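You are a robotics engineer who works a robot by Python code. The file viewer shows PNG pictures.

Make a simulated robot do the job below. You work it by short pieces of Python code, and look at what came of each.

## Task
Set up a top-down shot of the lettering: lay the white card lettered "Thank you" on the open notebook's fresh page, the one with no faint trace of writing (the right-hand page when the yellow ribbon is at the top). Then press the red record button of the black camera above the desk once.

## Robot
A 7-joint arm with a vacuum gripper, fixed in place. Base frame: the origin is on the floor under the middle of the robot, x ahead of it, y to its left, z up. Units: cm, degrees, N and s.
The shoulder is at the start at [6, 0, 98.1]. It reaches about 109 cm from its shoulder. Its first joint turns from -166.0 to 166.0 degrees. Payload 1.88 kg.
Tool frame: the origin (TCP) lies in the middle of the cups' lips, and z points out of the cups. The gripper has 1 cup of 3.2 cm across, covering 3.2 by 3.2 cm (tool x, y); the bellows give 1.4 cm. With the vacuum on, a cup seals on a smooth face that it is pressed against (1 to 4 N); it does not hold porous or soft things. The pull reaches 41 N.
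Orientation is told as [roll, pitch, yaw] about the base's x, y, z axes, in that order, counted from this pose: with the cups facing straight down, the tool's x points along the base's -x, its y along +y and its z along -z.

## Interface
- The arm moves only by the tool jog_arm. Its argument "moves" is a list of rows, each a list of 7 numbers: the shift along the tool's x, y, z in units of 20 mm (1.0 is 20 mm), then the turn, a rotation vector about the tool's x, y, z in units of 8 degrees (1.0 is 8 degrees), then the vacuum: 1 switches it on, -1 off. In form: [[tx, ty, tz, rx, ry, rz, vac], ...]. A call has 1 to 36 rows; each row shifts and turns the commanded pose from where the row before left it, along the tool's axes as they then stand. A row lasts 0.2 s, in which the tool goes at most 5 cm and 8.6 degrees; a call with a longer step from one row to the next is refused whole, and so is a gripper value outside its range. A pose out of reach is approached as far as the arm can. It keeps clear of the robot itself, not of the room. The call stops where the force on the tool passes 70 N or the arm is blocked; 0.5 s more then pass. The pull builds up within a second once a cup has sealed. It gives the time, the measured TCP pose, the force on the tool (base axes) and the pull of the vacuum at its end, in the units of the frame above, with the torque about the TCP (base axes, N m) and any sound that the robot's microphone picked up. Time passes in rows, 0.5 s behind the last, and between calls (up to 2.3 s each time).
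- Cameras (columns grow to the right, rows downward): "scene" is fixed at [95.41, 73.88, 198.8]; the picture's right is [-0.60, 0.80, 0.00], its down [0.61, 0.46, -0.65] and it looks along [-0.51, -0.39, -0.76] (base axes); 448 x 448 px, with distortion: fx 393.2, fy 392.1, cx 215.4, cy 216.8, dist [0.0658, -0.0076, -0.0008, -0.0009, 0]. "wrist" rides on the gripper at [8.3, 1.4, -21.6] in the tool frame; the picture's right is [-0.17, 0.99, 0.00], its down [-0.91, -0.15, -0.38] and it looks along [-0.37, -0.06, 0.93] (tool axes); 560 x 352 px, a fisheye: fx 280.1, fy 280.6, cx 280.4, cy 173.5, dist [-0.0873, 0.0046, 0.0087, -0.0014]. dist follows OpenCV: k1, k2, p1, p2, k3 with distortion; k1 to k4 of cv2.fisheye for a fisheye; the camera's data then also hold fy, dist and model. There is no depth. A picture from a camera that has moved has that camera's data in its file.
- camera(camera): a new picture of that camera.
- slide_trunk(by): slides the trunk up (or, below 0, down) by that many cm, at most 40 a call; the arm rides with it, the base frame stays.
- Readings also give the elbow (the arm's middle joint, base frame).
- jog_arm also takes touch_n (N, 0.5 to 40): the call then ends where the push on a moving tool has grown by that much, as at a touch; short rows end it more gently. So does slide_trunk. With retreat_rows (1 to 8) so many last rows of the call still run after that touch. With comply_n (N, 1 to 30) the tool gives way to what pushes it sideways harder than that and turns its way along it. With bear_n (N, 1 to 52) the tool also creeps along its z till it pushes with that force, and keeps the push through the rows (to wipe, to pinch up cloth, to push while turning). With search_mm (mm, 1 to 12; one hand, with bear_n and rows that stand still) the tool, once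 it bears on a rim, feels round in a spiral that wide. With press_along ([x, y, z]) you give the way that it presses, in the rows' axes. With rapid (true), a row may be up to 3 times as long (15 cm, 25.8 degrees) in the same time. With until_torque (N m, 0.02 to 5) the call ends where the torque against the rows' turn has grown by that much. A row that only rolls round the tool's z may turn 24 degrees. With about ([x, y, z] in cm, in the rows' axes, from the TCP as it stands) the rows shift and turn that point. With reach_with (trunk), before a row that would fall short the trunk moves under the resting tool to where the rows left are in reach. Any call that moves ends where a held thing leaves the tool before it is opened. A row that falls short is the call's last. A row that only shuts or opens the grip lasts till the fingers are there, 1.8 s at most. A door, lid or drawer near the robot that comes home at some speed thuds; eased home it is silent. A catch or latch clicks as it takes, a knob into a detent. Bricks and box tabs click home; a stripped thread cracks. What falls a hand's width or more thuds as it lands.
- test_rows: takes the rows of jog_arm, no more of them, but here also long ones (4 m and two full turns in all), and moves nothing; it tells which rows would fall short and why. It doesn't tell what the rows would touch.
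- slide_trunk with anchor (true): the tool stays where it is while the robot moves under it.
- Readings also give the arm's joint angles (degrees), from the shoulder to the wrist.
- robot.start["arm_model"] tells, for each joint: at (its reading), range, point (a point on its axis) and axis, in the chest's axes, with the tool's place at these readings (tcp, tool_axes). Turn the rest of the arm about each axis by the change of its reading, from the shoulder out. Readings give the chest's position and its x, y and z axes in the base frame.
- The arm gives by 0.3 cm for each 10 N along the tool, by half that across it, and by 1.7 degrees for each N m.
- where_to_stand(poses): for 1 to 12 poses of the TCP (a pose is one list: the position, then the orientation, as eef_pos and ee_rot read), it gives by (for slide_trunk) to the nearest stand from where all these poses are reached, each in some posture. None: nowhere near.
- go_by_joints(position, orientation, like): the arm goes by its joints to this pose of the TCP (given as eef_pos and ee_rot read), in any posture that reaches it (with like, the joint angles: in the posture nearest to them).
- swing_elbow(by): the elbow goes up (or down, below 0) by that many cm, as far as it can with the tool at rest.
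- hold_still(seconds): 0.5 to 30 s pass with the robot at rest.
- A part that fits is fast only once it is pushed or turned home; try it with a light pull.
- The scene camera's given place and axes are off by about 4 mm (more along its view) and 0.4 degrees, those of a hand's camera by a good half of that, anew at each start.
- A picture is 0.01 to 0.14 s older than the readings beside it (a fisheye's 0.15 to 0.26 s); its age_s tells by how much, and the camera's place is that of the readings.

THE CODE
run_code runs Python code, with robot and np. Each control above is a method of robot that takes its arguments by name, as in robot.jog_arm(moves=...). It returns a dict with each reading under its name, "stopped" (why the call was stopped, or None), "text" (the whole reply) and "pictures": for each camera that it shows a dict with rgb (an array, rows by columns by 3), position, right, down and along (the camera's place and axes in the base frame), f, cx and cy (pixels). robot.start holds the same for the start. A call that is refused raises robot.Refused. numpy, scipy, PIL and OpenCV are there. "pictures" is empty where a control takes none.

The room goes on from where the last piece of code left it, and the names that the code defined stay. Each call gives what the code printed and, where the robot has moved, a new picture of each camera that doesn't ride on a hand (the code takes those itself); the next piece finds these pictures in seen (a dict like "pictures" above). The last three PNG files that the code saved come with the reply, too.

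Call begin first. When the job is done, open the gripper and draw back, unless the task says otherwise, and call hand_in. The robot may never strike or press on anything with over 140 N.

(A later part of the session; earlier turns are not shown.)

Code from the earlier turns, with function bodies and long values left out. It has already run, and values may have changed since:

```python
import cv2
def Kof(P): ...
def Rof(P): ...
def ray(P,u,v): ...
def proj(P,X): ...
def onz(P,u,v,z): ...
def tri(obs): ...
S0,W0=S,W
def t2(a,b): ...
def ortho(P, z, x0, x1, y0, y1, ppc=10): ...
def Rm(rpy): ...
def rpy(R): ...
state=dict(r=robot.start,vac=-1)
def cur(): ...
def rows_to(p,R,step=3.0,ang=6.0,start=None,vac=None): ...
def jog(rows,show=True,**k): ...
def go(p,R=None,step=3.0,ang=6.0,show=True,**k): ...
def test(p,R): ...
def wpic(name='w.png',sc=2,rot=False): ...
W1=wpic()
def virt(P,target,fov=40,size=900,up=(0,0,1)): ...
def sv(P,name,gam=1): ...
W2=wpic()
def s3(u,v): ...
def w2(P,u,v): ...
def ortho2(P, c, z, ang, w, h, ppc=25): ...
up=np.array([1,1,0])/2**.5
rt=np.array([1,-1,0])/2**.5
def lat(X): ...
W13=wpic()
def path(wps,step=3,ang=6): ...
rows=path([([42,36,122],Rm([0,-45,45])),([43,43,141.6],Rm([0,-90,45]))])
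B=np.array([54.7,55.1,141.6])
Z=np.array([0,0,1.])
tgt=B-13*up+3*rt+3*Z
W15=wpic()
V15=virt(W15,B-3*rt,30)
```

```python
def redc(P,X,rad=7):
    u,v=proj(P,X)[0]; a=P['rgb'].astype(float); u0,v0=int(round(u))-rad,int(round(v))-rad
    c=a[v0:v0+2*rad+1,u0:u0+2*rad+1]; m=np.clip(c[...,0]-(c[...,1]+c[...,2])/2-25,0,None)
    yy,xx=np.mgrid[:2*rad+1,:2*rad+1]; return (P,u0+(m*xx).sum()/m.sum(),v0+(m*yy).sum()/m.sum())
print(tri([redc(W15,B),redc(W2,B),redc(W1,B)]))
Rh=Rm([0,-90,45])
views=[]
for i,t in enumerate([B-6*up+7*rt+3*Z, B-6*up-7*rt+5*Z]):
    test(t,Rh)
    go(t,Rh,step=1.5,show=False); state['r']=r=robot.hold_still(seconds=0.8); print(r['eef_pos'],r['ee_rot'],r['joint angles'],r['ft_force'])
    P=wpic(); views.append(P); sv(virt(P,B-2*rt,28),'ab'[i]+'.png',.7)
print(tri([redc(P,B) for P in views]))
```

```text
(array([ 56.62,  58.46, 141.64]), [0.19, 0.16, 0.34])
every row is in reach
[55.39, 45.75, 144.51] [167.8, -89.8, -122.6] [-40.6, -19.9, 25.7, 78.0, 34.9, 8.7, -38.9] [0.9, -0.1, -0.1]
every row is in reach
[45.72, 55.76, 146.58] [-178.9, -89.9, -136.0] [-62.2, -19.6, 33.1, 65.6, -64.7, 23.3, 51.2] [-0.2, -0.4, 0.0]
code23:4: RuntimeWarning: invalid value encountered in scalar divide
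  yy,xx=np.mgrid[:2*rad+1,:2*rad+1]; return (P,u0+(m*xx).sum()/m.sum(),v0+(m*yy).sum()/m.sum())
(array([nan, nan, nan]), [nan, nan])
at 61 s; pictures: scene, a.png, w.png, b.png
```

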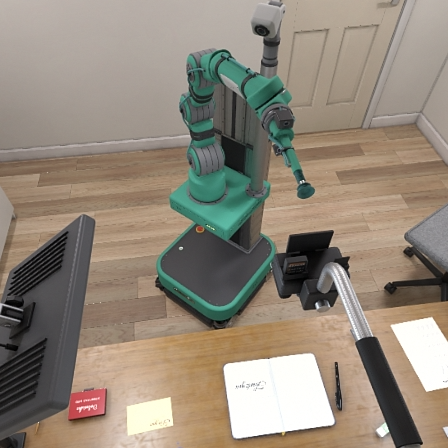

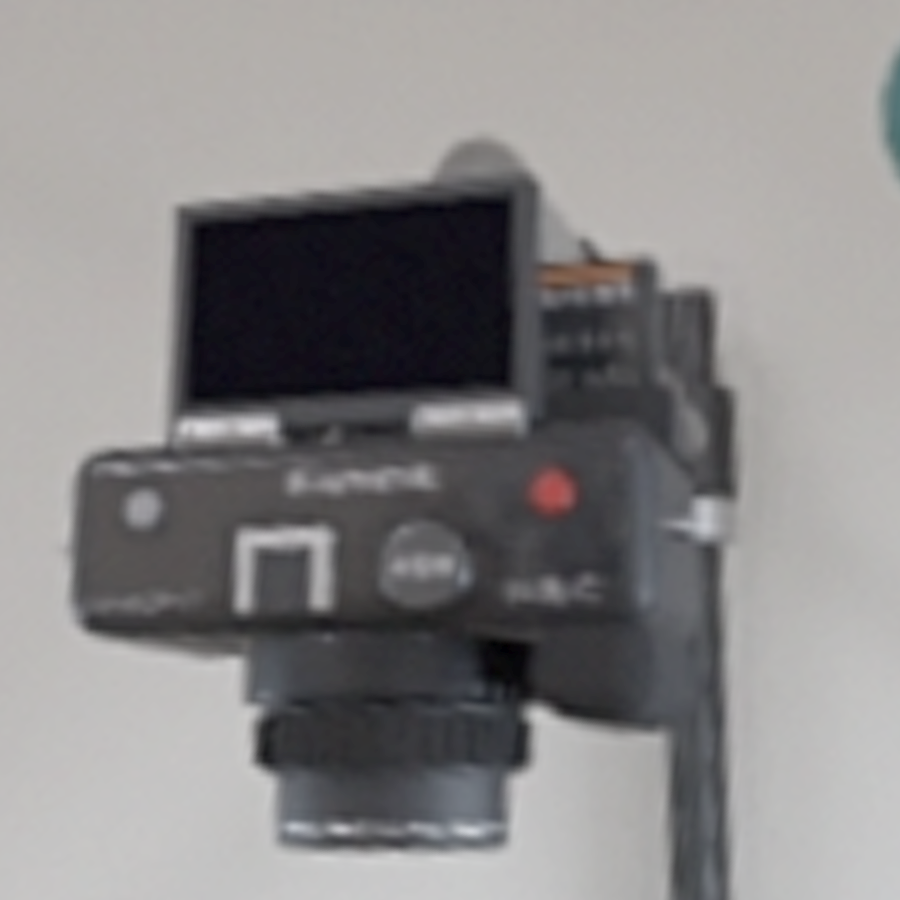

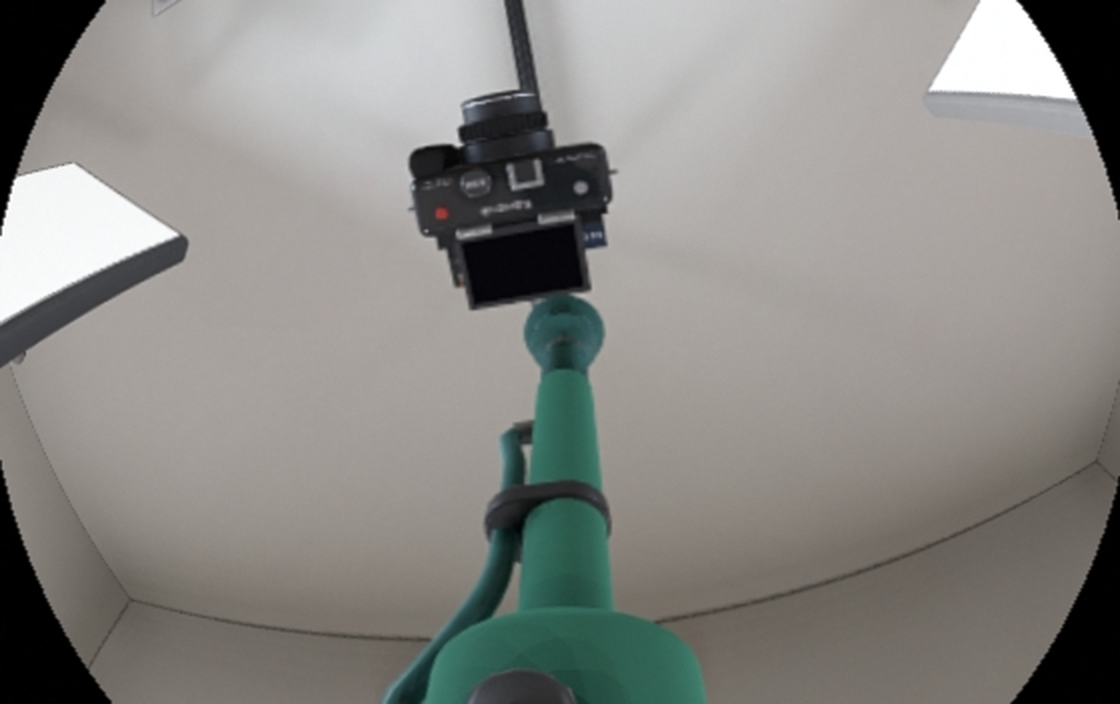

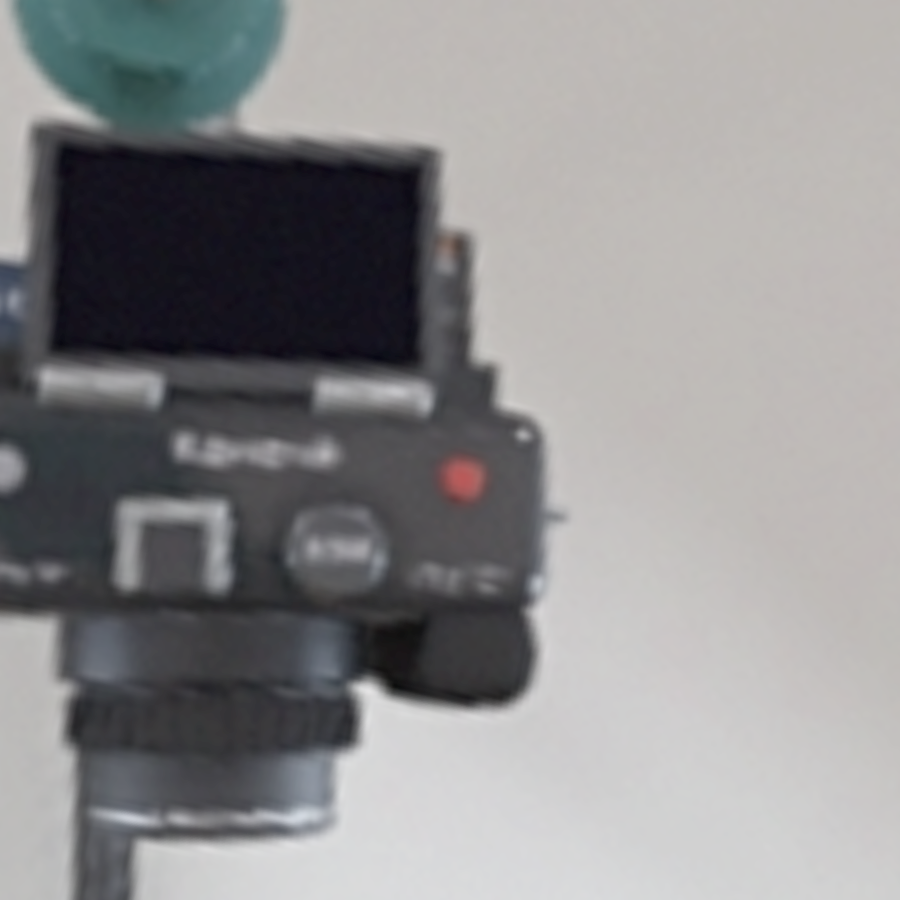

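```python
Va,Vb=[virt(P,B-2*rt,28) for P in views]
def lat2(X): d=np.array(X)-B; return np.array([d@rt,d@up,X[2]])
B1=np.array([56.6,58.5,141.6])
X,e=tri([redc(P,B1,10) for P in views]); print('button',X,e,lat2(X))
X,e=tri([redc(P,B1,10) for P in views+[W15]]); print('button',X,e,lat2(X))
X,e=tri([redc(P,B1,10) for P in views+[W15,W1,W2]]); print('button',X,e,lat2(X))
for n,a,b in [('btn',(551,491),(463,479)),('dial',(424,567),(336,550)),('REC',(556,591),(459,579)),('brand',(363,480),(256,452)),('shoe tl',(237,532),(119,500)),('shoe tr',(333,526),(229,503)),('hingeR',(468,416),(372,396)),('hingeL',(228,430),(101,386)),('scr tr',(512,198),(421,172)),('scr tl',(195,222),(58,143)),('scr br',(512,388),(419,364)),('scr bl',(190,402),(52,350)),('gray',(142,510),(1,468))]:
    X,e=tri([(Va,*a),(Vb,*b)]);print(n,X,e,lat2(X))
```

```text
button [ 56.31  58.14 141.43] [0.04, 0.04] [ -1.01   3.29 141.43]
button [ 56.36  58.15 141.41] [0.05, 0.07, 0.08] [ -0.98   3.33 141.41]
button [ 56.52  58.33 141.56] [0.14, 0.08, 0.18, 0.4, 0.15] [ -1.     3.57 141.56]
btn [ 56.24  58.08 141.42] [0.04, 0.04] [ -1.02   3.19 141.42]
dial [ 54.49  59.56 140.13] [0.04, 0.04] [ -3.3    3.   140.13]
REC [ 56.46  58.3  139.69] [0.04, 0.04] [ -1.02   3.51 139.69]
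brand [ 53.92  60.86 141.84] [0.04, 0.04] [ -4.62   3.52 141.84]
shoe tl [ 52.05  62.28 140.93] [0.05, 0.05] [ -6.95   3.2  140.93]
shoe tr [ 53.39  61.   140.95] [0.02, 0.02] [ -5.1    3.25 140.95]
hingeR [ 55.29  59.37 142.89] [0.02, 0.02] [ -2.6    3.44 142.89]
hingeL [ 51.98  62.68 142.9 ] [0.03, 0.03] [ -7.28   3.44 142.9 ]
scr tr [ 55.86  58.73 146.95] [0.03, 0.03] [ -1.74   3.39 146.95]
scr tl [ 51.45  63.29 147.08] [0.04, 0.04] [ -8.09   3.49 147.08]
scr br [ 55.88  58.78 143.43] [0.08, 0.08] [ -1.77   3.43 143.43]
scr bl [ 51.46  63.32 143.5 ] [0.03, 0.03] [ -8.1    3.52 143.5 ]
gray [ 50.69  63.66 141.43] [0.05, 0.05] [ -8.88   3.22 141.43]
at 61 s; pictures: none, as the robot has not moved
```

```python
def plane_view(P,c,e1,e2,w,h,ppc=100):
    u,v=np.meshgrid((np.arange(w*ppc)+.5)/ppc-w/2,h/2-(np.arange(h*ppc)+.5)/ppc)
    X=np.array(c)+u.ravel()[:,None]*e1+v.ravel()[:,None]*e2
    uv=proj(P,X).reshape(u.shape+(2,)).astype(np.float32)
    return cv2.remap(P['rgb'],uv[...,0],uv[...,1],cv2.INTER_CUBIC)
p15=np.array([47.46,43.93,144.72])
im=plane_view(W15,p15,rt,Z,8,8).copy()
cv2.circle(im,(400,400),160,(255,0,0),1);cv2.drawMarker(im,(400,400),(255,0,0));sv(im,'a.png')
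Bt=np.array([56.28,58.12,141.42])
im=plane_view(views[0],Bt,rt,Z,8,8).copy();cv2.drawMarker(im,(400,400),(255,255,0));sv(im,'b.png',.7)
st=cur()
for dz in (0,):
    print(robot.test_rows(moves=path([(Bt-6*up+1*rt,Rh),(Bt+1.5*up+rt,Rh)]))['text'])
```

```text
every row is in reach
at 61 s; pictures: scene, a.png, b.png
```

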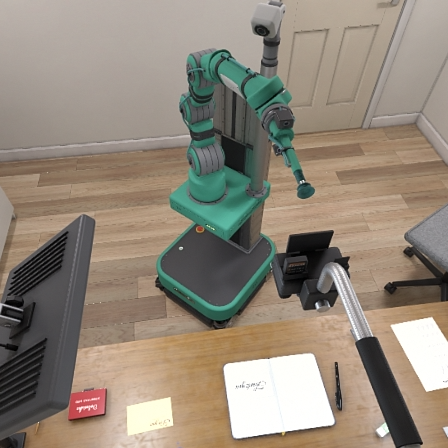

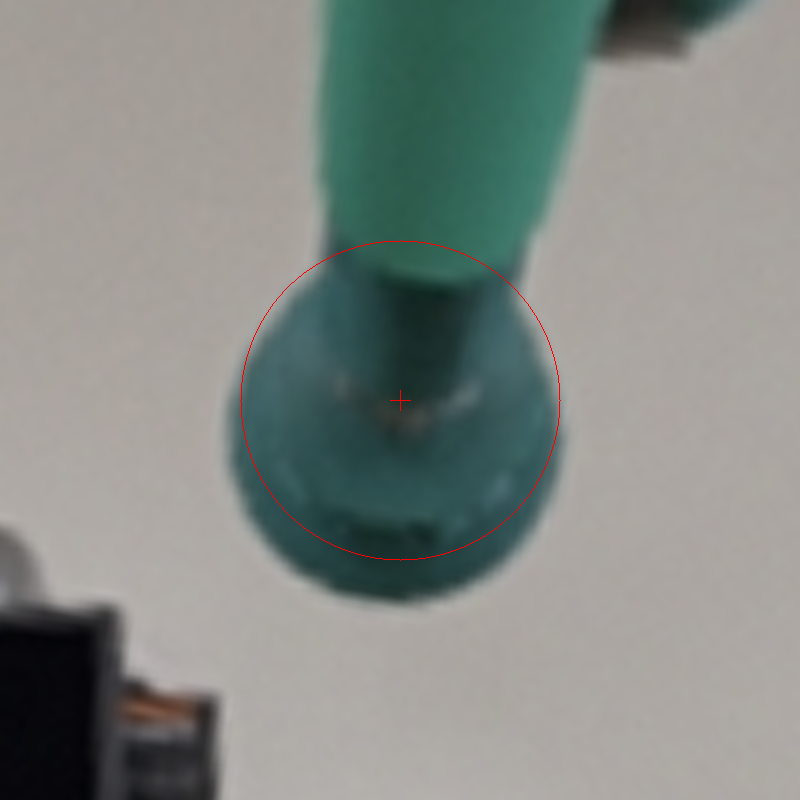

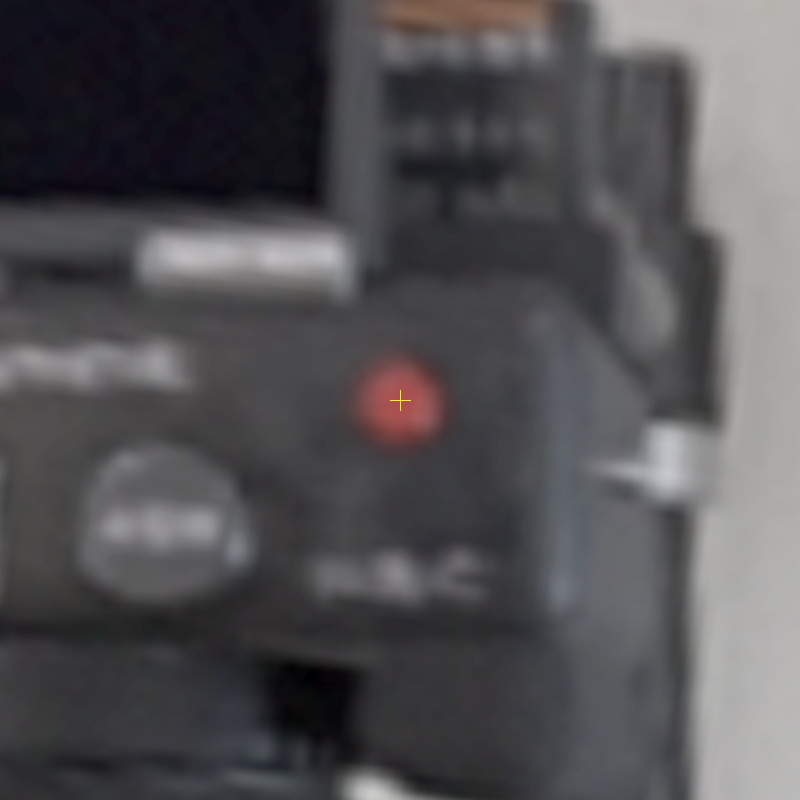

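```python
Q=Bt+1.05*rt+0.37*Z
go(Q-8*up,Rh,step=1.2,show=False)
go(Q-4*up,Rh,step=0.8)
state['r']=r=robot.hold_still(seconds=0.8)
W16=wpic()
print(cur()[0]-Q, cur()[1])
```

```text
time_s: 64.9
eef_pos: [54.09, 54.56, 141.85]
ee_rot: [1.8, -89.5, 43.2]
ft_force: [0.5, 0.0, -0.2]
wrist_torque: [0.02, -0.02, 0.01]
pull: 0.1
joint angles: [-51.0, -14.5, 30.6, 69.8, -55.2, 8.7, 50.7]
elbow: [8.57, 3.21, 135.23]
joints allow a turn about the tool's z of: [160.0, -250.0]
trunk travel left (down, up): [-42.4, 16.6]
chest position: [0.12, 0.14, 98.43]
chest axes: [[1.0, 0.0, 0.0], [0.0, 1.0, -0.0008], [0.0, 0.0008, 1.0]]
stops so far: 1
[-2.94 -2.83  0.08] [[-0.01 -0.71  0.71]
 [-0.01  0.71  0.71]
 [-1.   -0.   -0.01]]
at 66 s; pictures: scene, w.png
```

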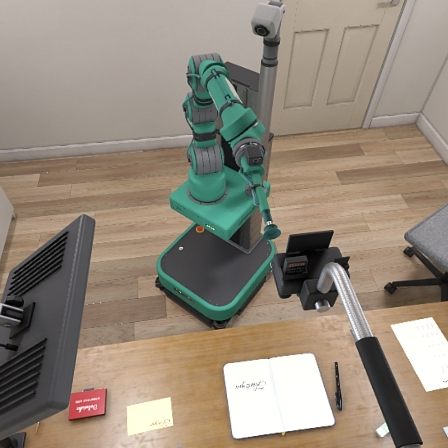

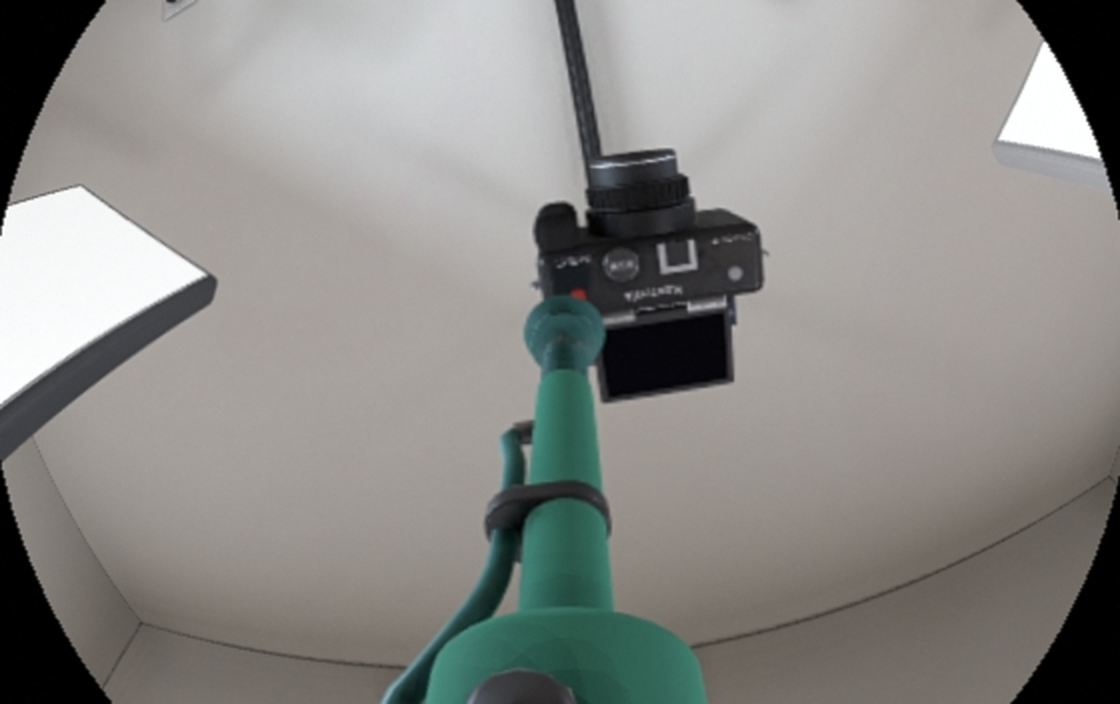

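```python
go(Q-1.0*up,Rh,step=0.3,touch_n=3)
state['r']=r=robot.hold_still(seconds=0.8)
W17=wpic()
p,R=cur();d=p-Q;print(d@rt,d@up,d[2])
im=plane_view(W17,Bt,rt,Z,10,8,90).copy();cv2.drawMarker(im,(450,360),(255,255,0))
cv2.circle(im,(int(450+90*(1.05+d@rt)),int(360-90*d[2])),144,(255,0,0),1);sv(im,'b.png',.7)
```

```text
time_s: 68.4
eef_pos: [56.44, 56.57, 141.74]
ee_rot: [-57.9, -89.8, 102.8]
ft_force: [-0.3, -0.6, 0.0]
wrist_torque: [-0.03, 0.02, 0.01]
pull: 0.1
joint angles: [-50.4, -9.3, 29.5, 65.7, -54.7, 7.8, 50.5]
elbow: [10.54, 5.75, 135.57]
joints allow a turn about the tool's z of: [170.0, -260.0]
trunk travel left (down, up): [-42.4, 16.6]
chest position: [0.13, 0.15, 98.43]
chest axes: [[1.0, 0.0, -0.0001], [0.0, 1.0, -0.0009], [0.0001, 0.0009, 1.0]]
stops so far: 1
0.15208152801712735 -1.0040916292848936 -0.009999999999990905
at 69 s; pictures: scene, w.png, b.png
```

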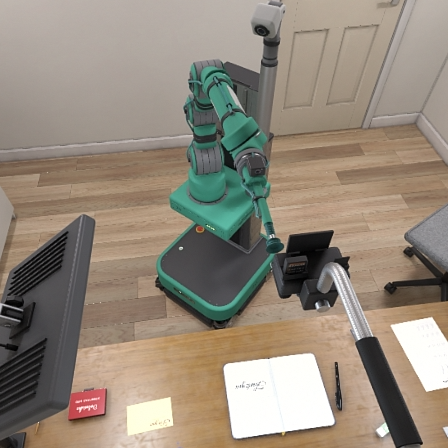

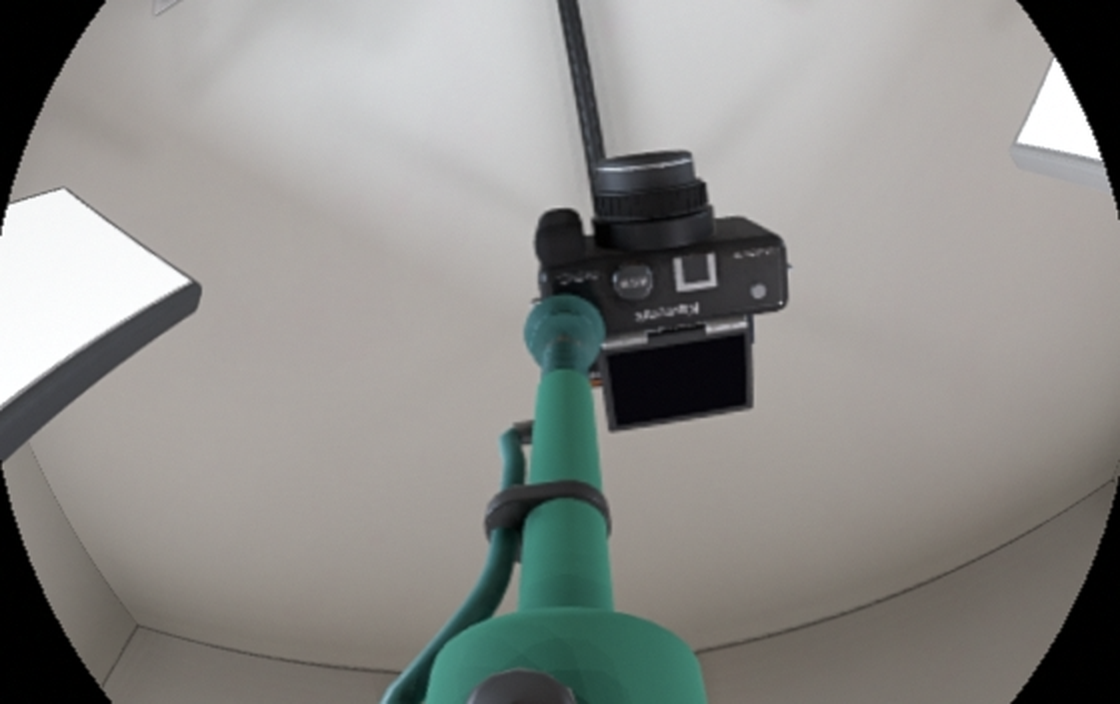

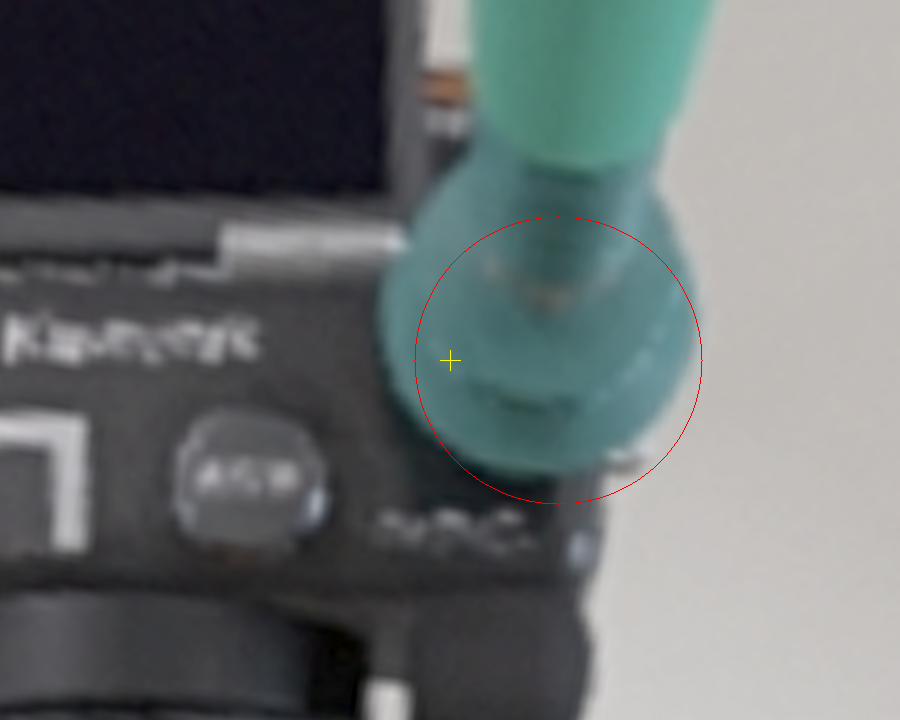

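```python
rows=[[0,0,0.05,0,0,0,-1]]*30+[[0,0,-0.4,0,0,0,-1]]*5
r=jog(rows,touch_n=6,retreat_rows=5)
p,R=cur();d=p-Q;print(d@rt,d@up,d[2])
state['r']=r=robot.hold_still(seconds=0.8);print(r['text'])
W18=wpic()
sv(virt(W18,Bt-3*rt+Z,36),'a.png',.7)
```

```text
time_s: 77.5
eef_pos: [55.7, 55.96, 141.71]
ee_rot: [-106.2, -89.9, 150.8]
ft_force: [0.2, 0.6, -0.5]
wrist_torque: [0.02, -0.03, 0.0]
pull: 0.0
joint angles: [-50.9, -12.8, 33.9, 64.3, -56.9, 9.0, 52.0]
elbow: [9.82, 4.87, 134.87]
joints allow a turn about the tool's z of: [170.0, -260.0]
trunk travel left (down, up): [-42.4, 16.6]
chest position: [0.12, 0.14, 98.43]
chest axes: [[1.0, 0.0, 0.0], [0.0, 1.0, -0.0009], [0.0, 0.0009, 1.0]]
stops so far: 1
0.06722871427474346 -1.9374725804511364 -0.07999999999998408
time_s: 78.3
eef_pos: [55.69, 55.96, 141.74]
ee_rot: [-118.5, -89.9, 163.1]
ft_force: [0.6, -0.1, -0.9]
mean force: [-0.23, -0.13, 0.12]
wrist_torque: [0.04, 0.0, 0.04]
pull: 0.1
joint angles: [-50.9, -12.8, 33.9, 64.3, -56.9, 9.0, 52.1]
elbow: [10.07, 4.48, 134.81]
trunk travel left (down, up): [-42.4, 16.6]
chest position: [0.12, 0.14, 98.43]
chest axes: [[1.0, 0.0, 0.0], [0.0, 1.0, -0.0008], [0.0, 0.0008, 1.0]]
stops so far: 1
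at 78 s; pictures: scene, w.png, a.png
```

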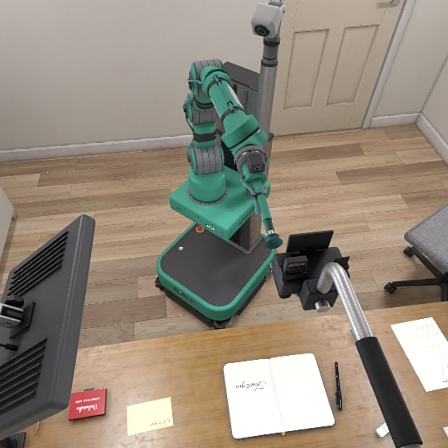

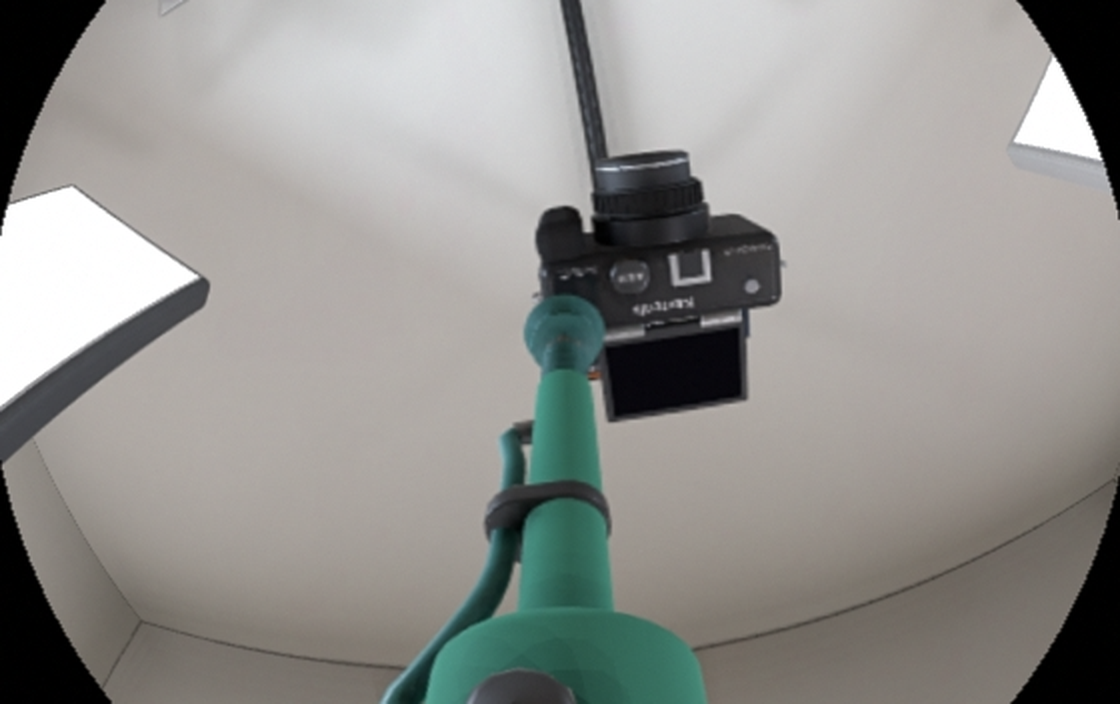

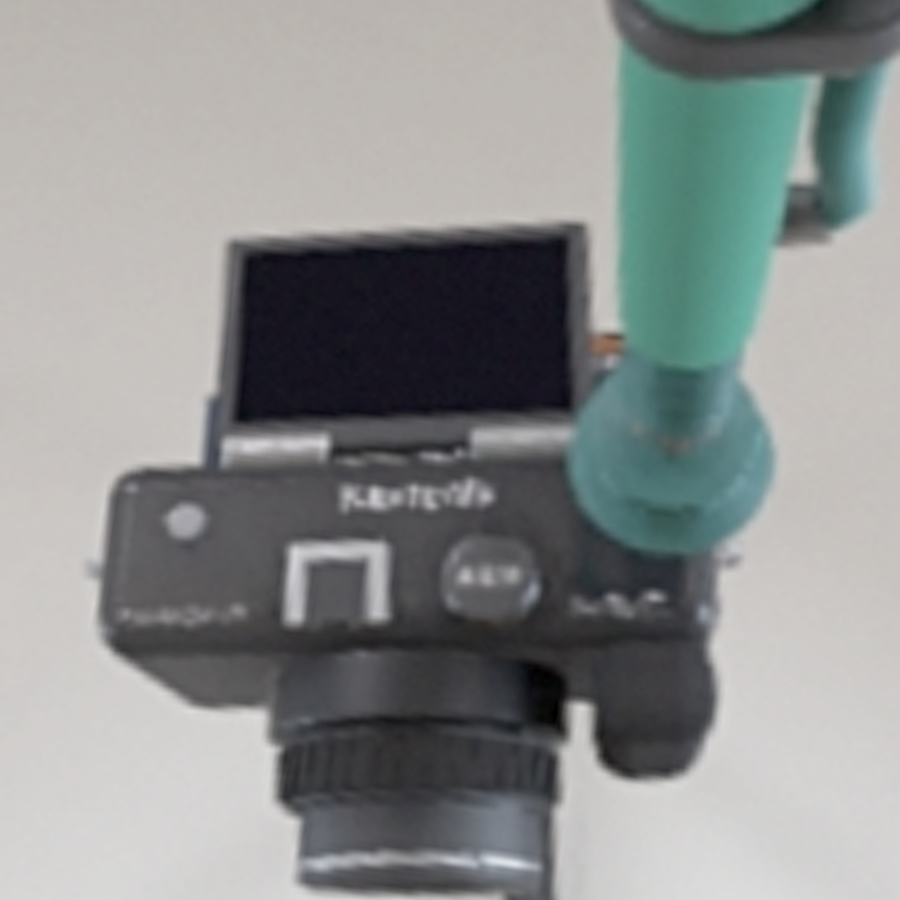

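```python
print(r.keys())
go(Q-7*up,Rh,step=1,show=False)
go(B-6*up+7*rt+3*Z,Rh,step=1.0)
state['r']=r=robot.hold_still(seconds=0.8)
W19=wpic()
a=plane_view(views[0],Bt-4*rt+0.5*Z,rt,Z,16,16,45);b=plane_view(W19,Bt-4*rt+.5*Z,rt,Z,16,16,45)
sv(np.hstack([a,b]),'a.png',.7)
S1=robot.camera(camera='scene')['pictures']['scene']
sv(np.hstack([cv2.resize(s['rgb'][220:320,262:362],(700,700),interpolation=cv2.INTER_CUBIC) for s in (S0,S1)]),'b.png',.7)
```

```text
dict_keys(['stopped', 'text', 'time_s', 'eef_pos', 'ee_rot', 'ft_force', 'mean force', 'wrist_torque', 'pull', 'joint angles', 'elbow', 'trunk travel left (down, up)', 'chest position', 'chest axes', 'stops so far', 'pictures'])
time_s: 84.0
eef_pos: [55.27, 45.98, 144.33]
ee_rot: [-135.0, -89.8, -179.9]
ft_force: [0.6, -0.6, -1.2]
wrist_torque: [-0.01, -0.01, -0.02]
pull: 0.1
joint angles: [-41.2, -17.1, 21.8, 76.1, 20.5, 11.4, -26.0]
elbow: [5.78, -0.29, 134.57]
joints allow a turn about the tool's z of: [220.0, -150.0]
trunk travel left (down, up): [-42.4, 16.6]
chest position: [0.01, 0.01, 95.94]
chest axes: [[1.0, 0.0, 0.0001], [0.0, 1.0, -0.0006], [-0.0001, 0.0006, 1.0]]
stops so far: 1
at 85 s; pictures: scene, w.png, a.png, b.png
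```

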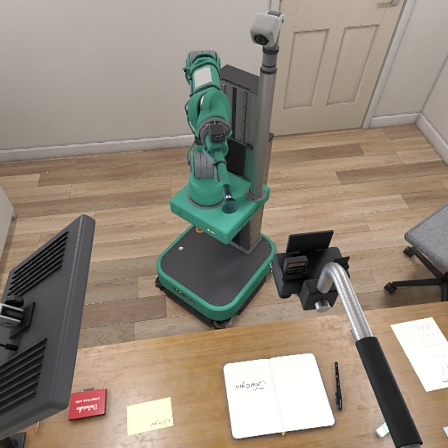

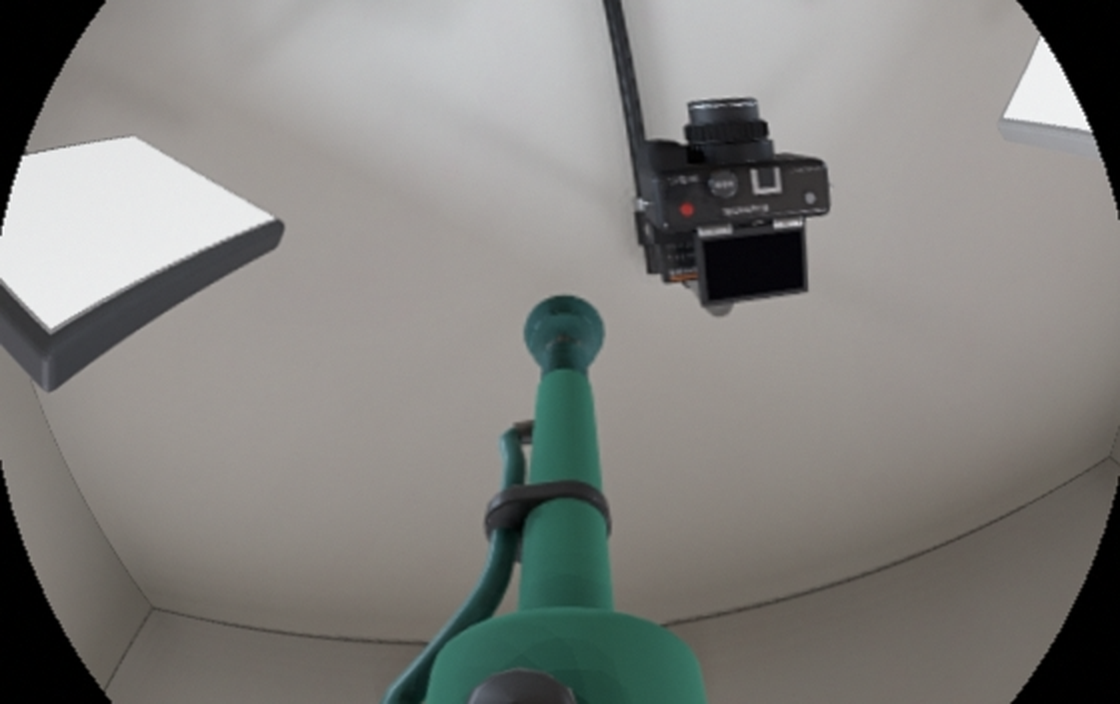

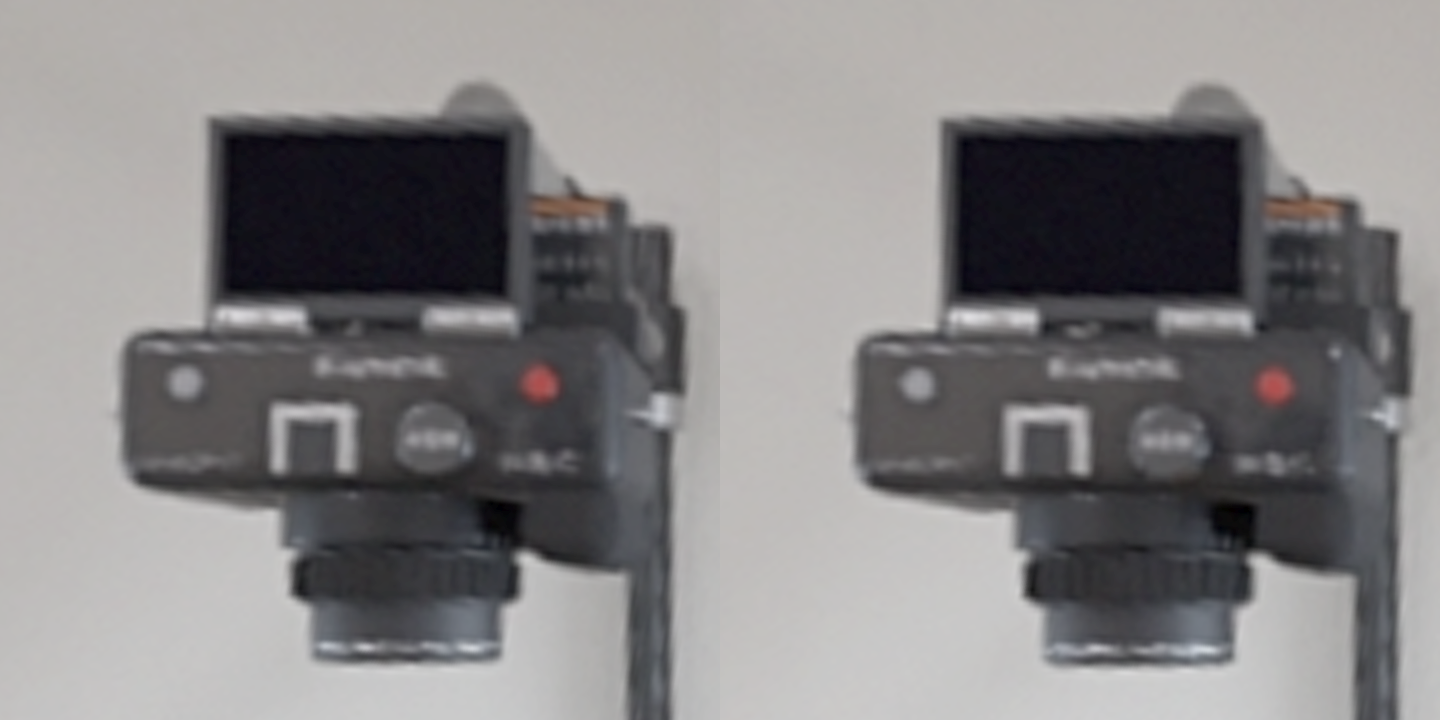

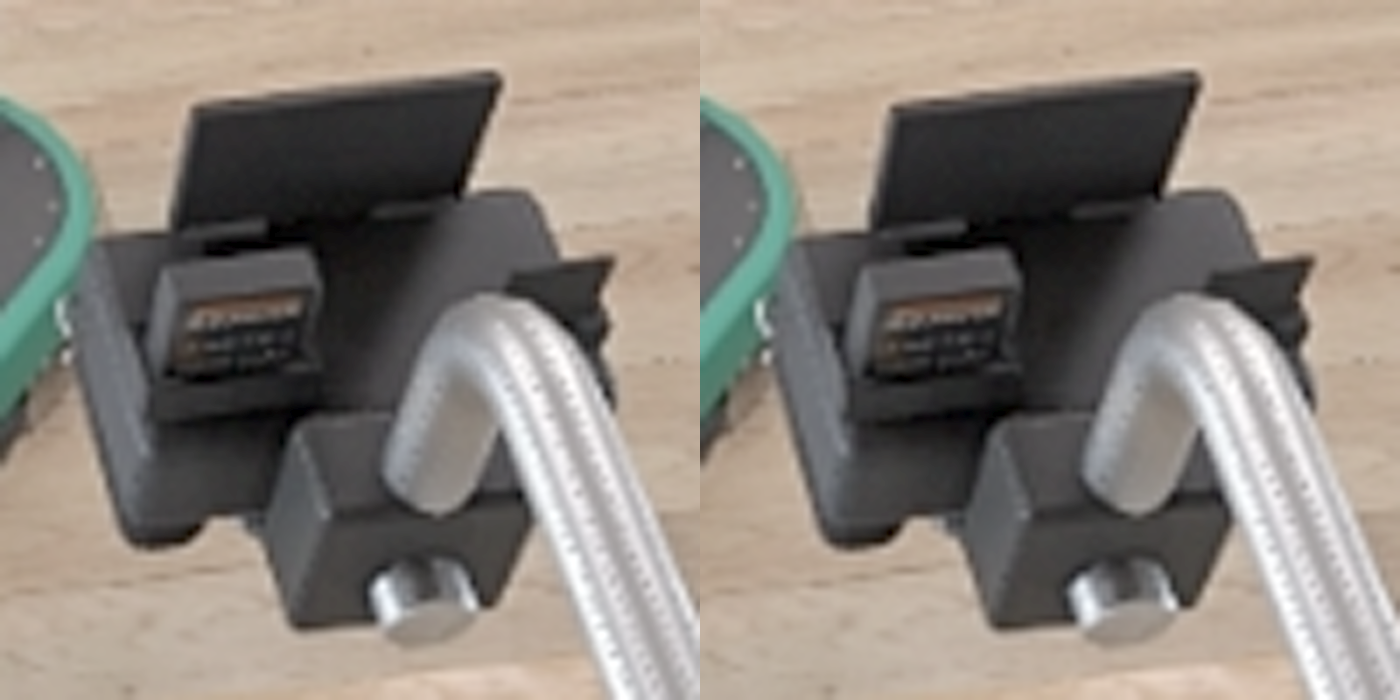

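```python
obs=[redc(P,B1,10) for P in views+[W15,W19]]
X,e=tri(obs); print(X,e,(X-Bt)@up)
X,e=tri([obs[1],obs[3]]); print(X,e,(X-Bt)@up)
X,e=tri(obs+[redc(W1,B1),redc(W2,B1)]); print(X,e,(X-Bt)@up)
Q2=Bt+1.3*rt+(0.37-2.6)*Z
go(Q2-7*up,Rh,step=1,show=False)
go(Q2-1.0*up,Rh,step=0.5,touch_n=3)
state['r']=r=robot.hold_still(seconds=0.8)
W20=wpic()
p,R=cur();d=p-Q2;print(d@rt,d@up,d[2])
im=plane_view(W20,Bt,rt,Z,10,10,90).copy();cv2.drawMarker(im,(450,450),(255,255,0))
cv2.circle(im,(int(450+90*(1.3+d@rt)),int(450-90*(d[2]-2.6))),144,(255,0,0),1);sv(im,'b.png',.7)
```

```text
[ 56.61  58.33 141.43] [0.16, 0.08, 0.05, 0.17] 0.3817386704808251
[ 56.95  58.54 141.5 ] [0.05, 0.05] 0.7669518267294982
[ 56.64  58.41 141.54] [0.16, 0.07, 0.14, 0.23, 0.44, 0.09] 0.4588540165502282
time_s: 90.6
eef_pos: [56.59, 56.54, 139.13]
ee_rot: [19.1, -89.7, 25.6]
ft_force: [0.2, 0.4, -0.1]
wrist_torque: [-0.01, -0.03, 0.03]
pull: 0.0
joint angles: [-50.5, -12.9, 37.7, 59.5, -47.2, 9.5, 42.3]
elbow: [10.99, 5.64, 131.57]
joints allow a turn about the tool's z of: [170.0, -260.0]
trunk travel left (down, up): [-40.3, 18.7]
chest position: [-0.01, 0.17, 95.91]
chest axes: [[1.0, 0.0, -0.0001], [0.0, 1.0, -0.0009], [0.0001, 0.0009, 1.0]]
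stops so far: 1
0.036431816442567724 -0.9263098833543738 -0.03999999999999204
at 91 s; pictures: scene, w.png, b.png
```

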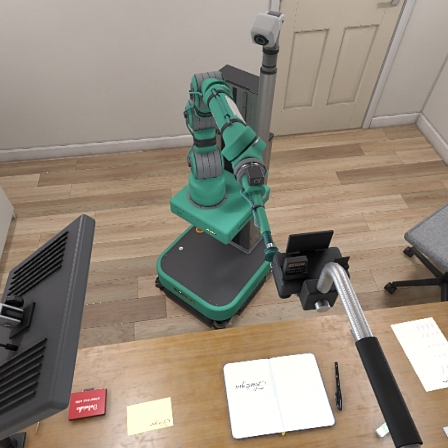

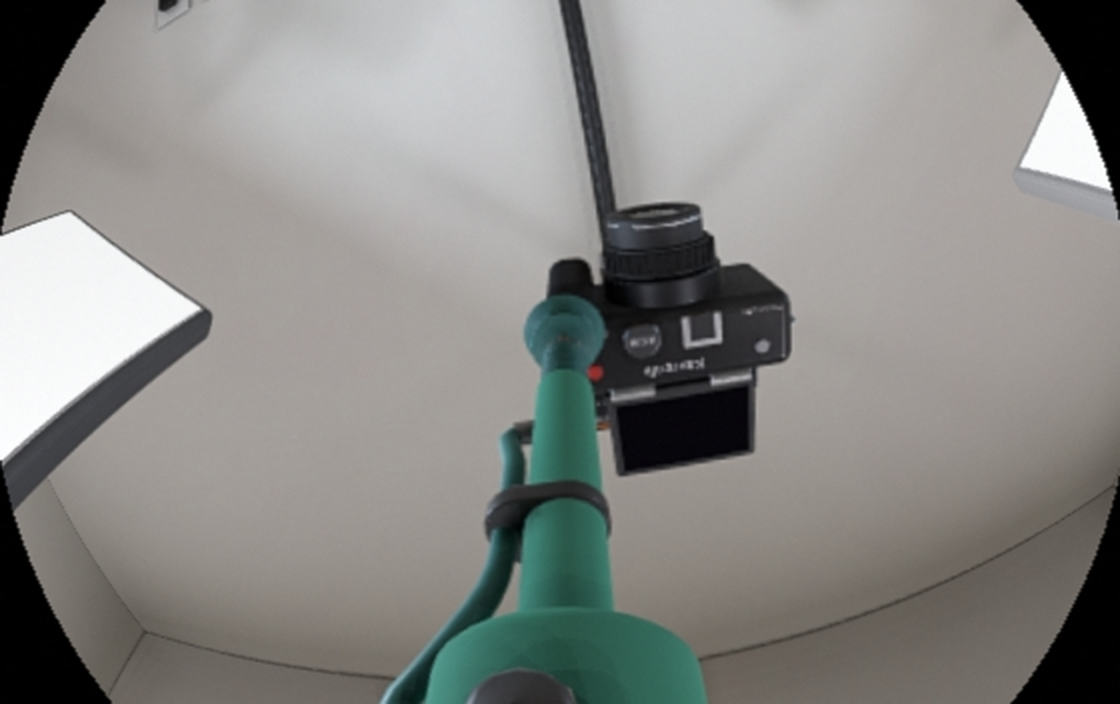

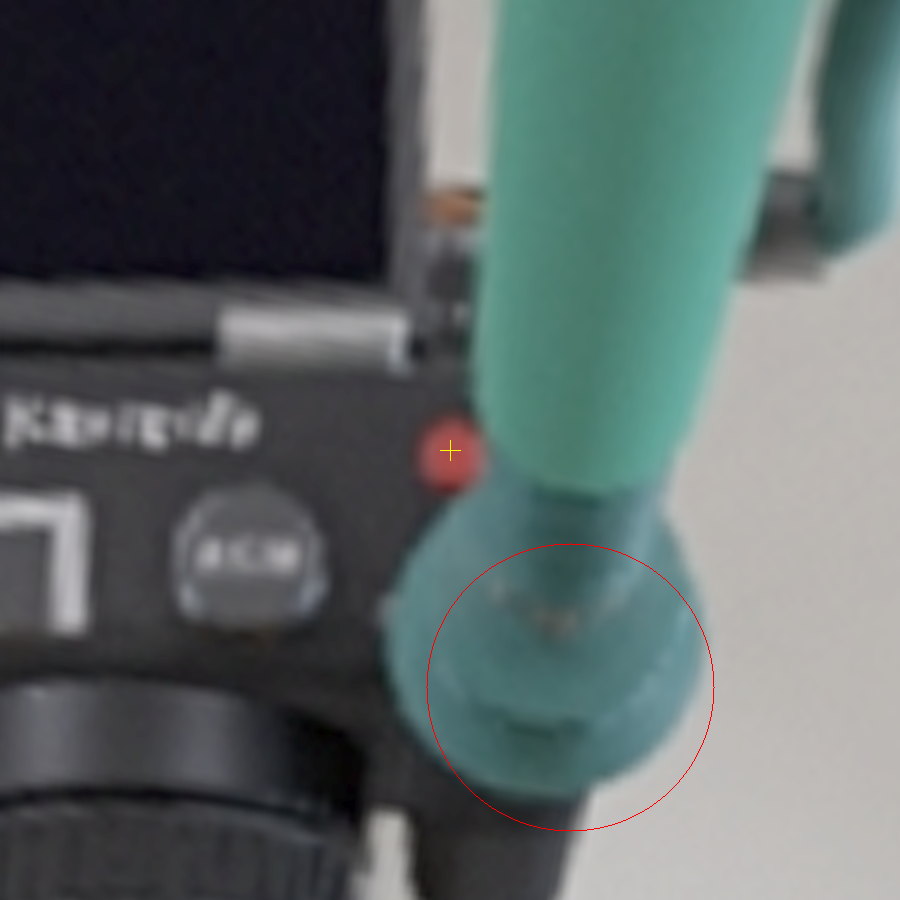

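```python
log=[];pics=[]
for i in range(16):
    r=jog([[0,0,0.0625,0,0,0,-1]]*2+[[0,0,0,0,0,0,-1]]*2,show=False,touch_n=5)
    state['r']=h=robot.hold_still(seconds=1.5)
    p,R=cur();d=p-Q2;F=-np.array(h['mean force'])@up
    P=robot.camera(camera='wrist')['pictures']['wrist'];pics.append(P)
    _,bu,bv=redc(P,Bt,8); o,dd=ray(P,bu,bv); X=o+dd*((Bt-o)@up)/(dd@up)
    log.append((d@up,F));print(i,'depth %.2f lat %.2f z %.2f F %.2f'%(d@up,d@rt,d[2],F),h['mean force'],'btn %.2f %.2f'%((X-Bt)@rt,(X-Bt)[2]),r['stopped'])
    if F>5.5 or r['stopped']: break
W21=wpic()
jog([[0,0,-0.3,0,0,0,-1]]*8,show=False)
sv(np.hstack([cv2.resize(P['rgb'][120:220,245:345],(400,400),interpolation=cv2.INTER_CUBIC) for P in (pics[0],pics[len(pics)//2],pics[-1])]),'a.png',.7)
```

```text
0 depth -0.76 lat -0.15 z -0.08 F 0.03 [0.07, -0.11, -0.02] btn 0.14 -0.22 None
1 depth -0.57 lat -0.11 z -0.10 F -0.08 [0.09, 0.02, 0.11] btn 0.18 -0.37 None
2 depth -0.22 lat 0.01 z -0.04 F -0.02 [0.05, -0.02, 0.12] btn -0.01 -0.21 None
3 depth 0.08 lat -0.01 z -0.02 F 0.10 [-0.17, 0.03, -0.03] btn 0.03 -0.29 None
4 depth 0.15 lat 0.11 z 0.00 F 0.08 [-0.02, -0.09, 0.0] btn 0.09 -0.28 None
5 depth 0.41 lat -0.11 z -0.10 F 0.21 [-0.24, -0.05, -0.16] btn 0.02 -0.18 None
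6 depth 0.67 lat -0.03 z -0.15 F 0.02 [-0.17, 0.14, 0.01] btn 0.09 -0.30 None
7 depth 0.84 lat -0.05 z -0.07 F 0.39 [-0.22, -0.33, -0.15] btn 0.07 -0.22 None
8 depth 1.13 lat -0.06 z -0.21 F 1.02 [-0.42, -1.02, -0.42] btn 0.03 -0.26 None
9 depth 1.30 lat 0.02 z -0.01 F 1.92 [-1.19, -1.53, -1.29] btn -0.01 -0.30 None
10 depth 1.47 lat 0.07 z 0.04 F 2.80 [-1.93, -2.03, -0.62] btn 0.02 -0.22 None
11 depth 1.67 lat -0.04 z -0.10 F 3.51 [-1.81, -3.15, -0.89] btn 0.00 -0.16 None
12 depth 2.02 lat 0.05 z -0.08 F 4.24 [-2.55, -3.44, -1.74] btn -0.10 -0.22 None
13 depth 2.22 lat 0.07 z -0.08 F 5.49 [-3.5, -4.26, -2.25] btn -0.12 -0.21 None
14 depth 2.23 lat 0.12 z -0.07 F 5.45 [-4.06, -3.65, -2.47] btn -0.08 -0.19 stopped in row 3: the force on the tool changed by as much as was asked; the commanded pose now lies on the row's line, as far along as the tool got
at 132 s; pictures: scene, w.png, a.png
```

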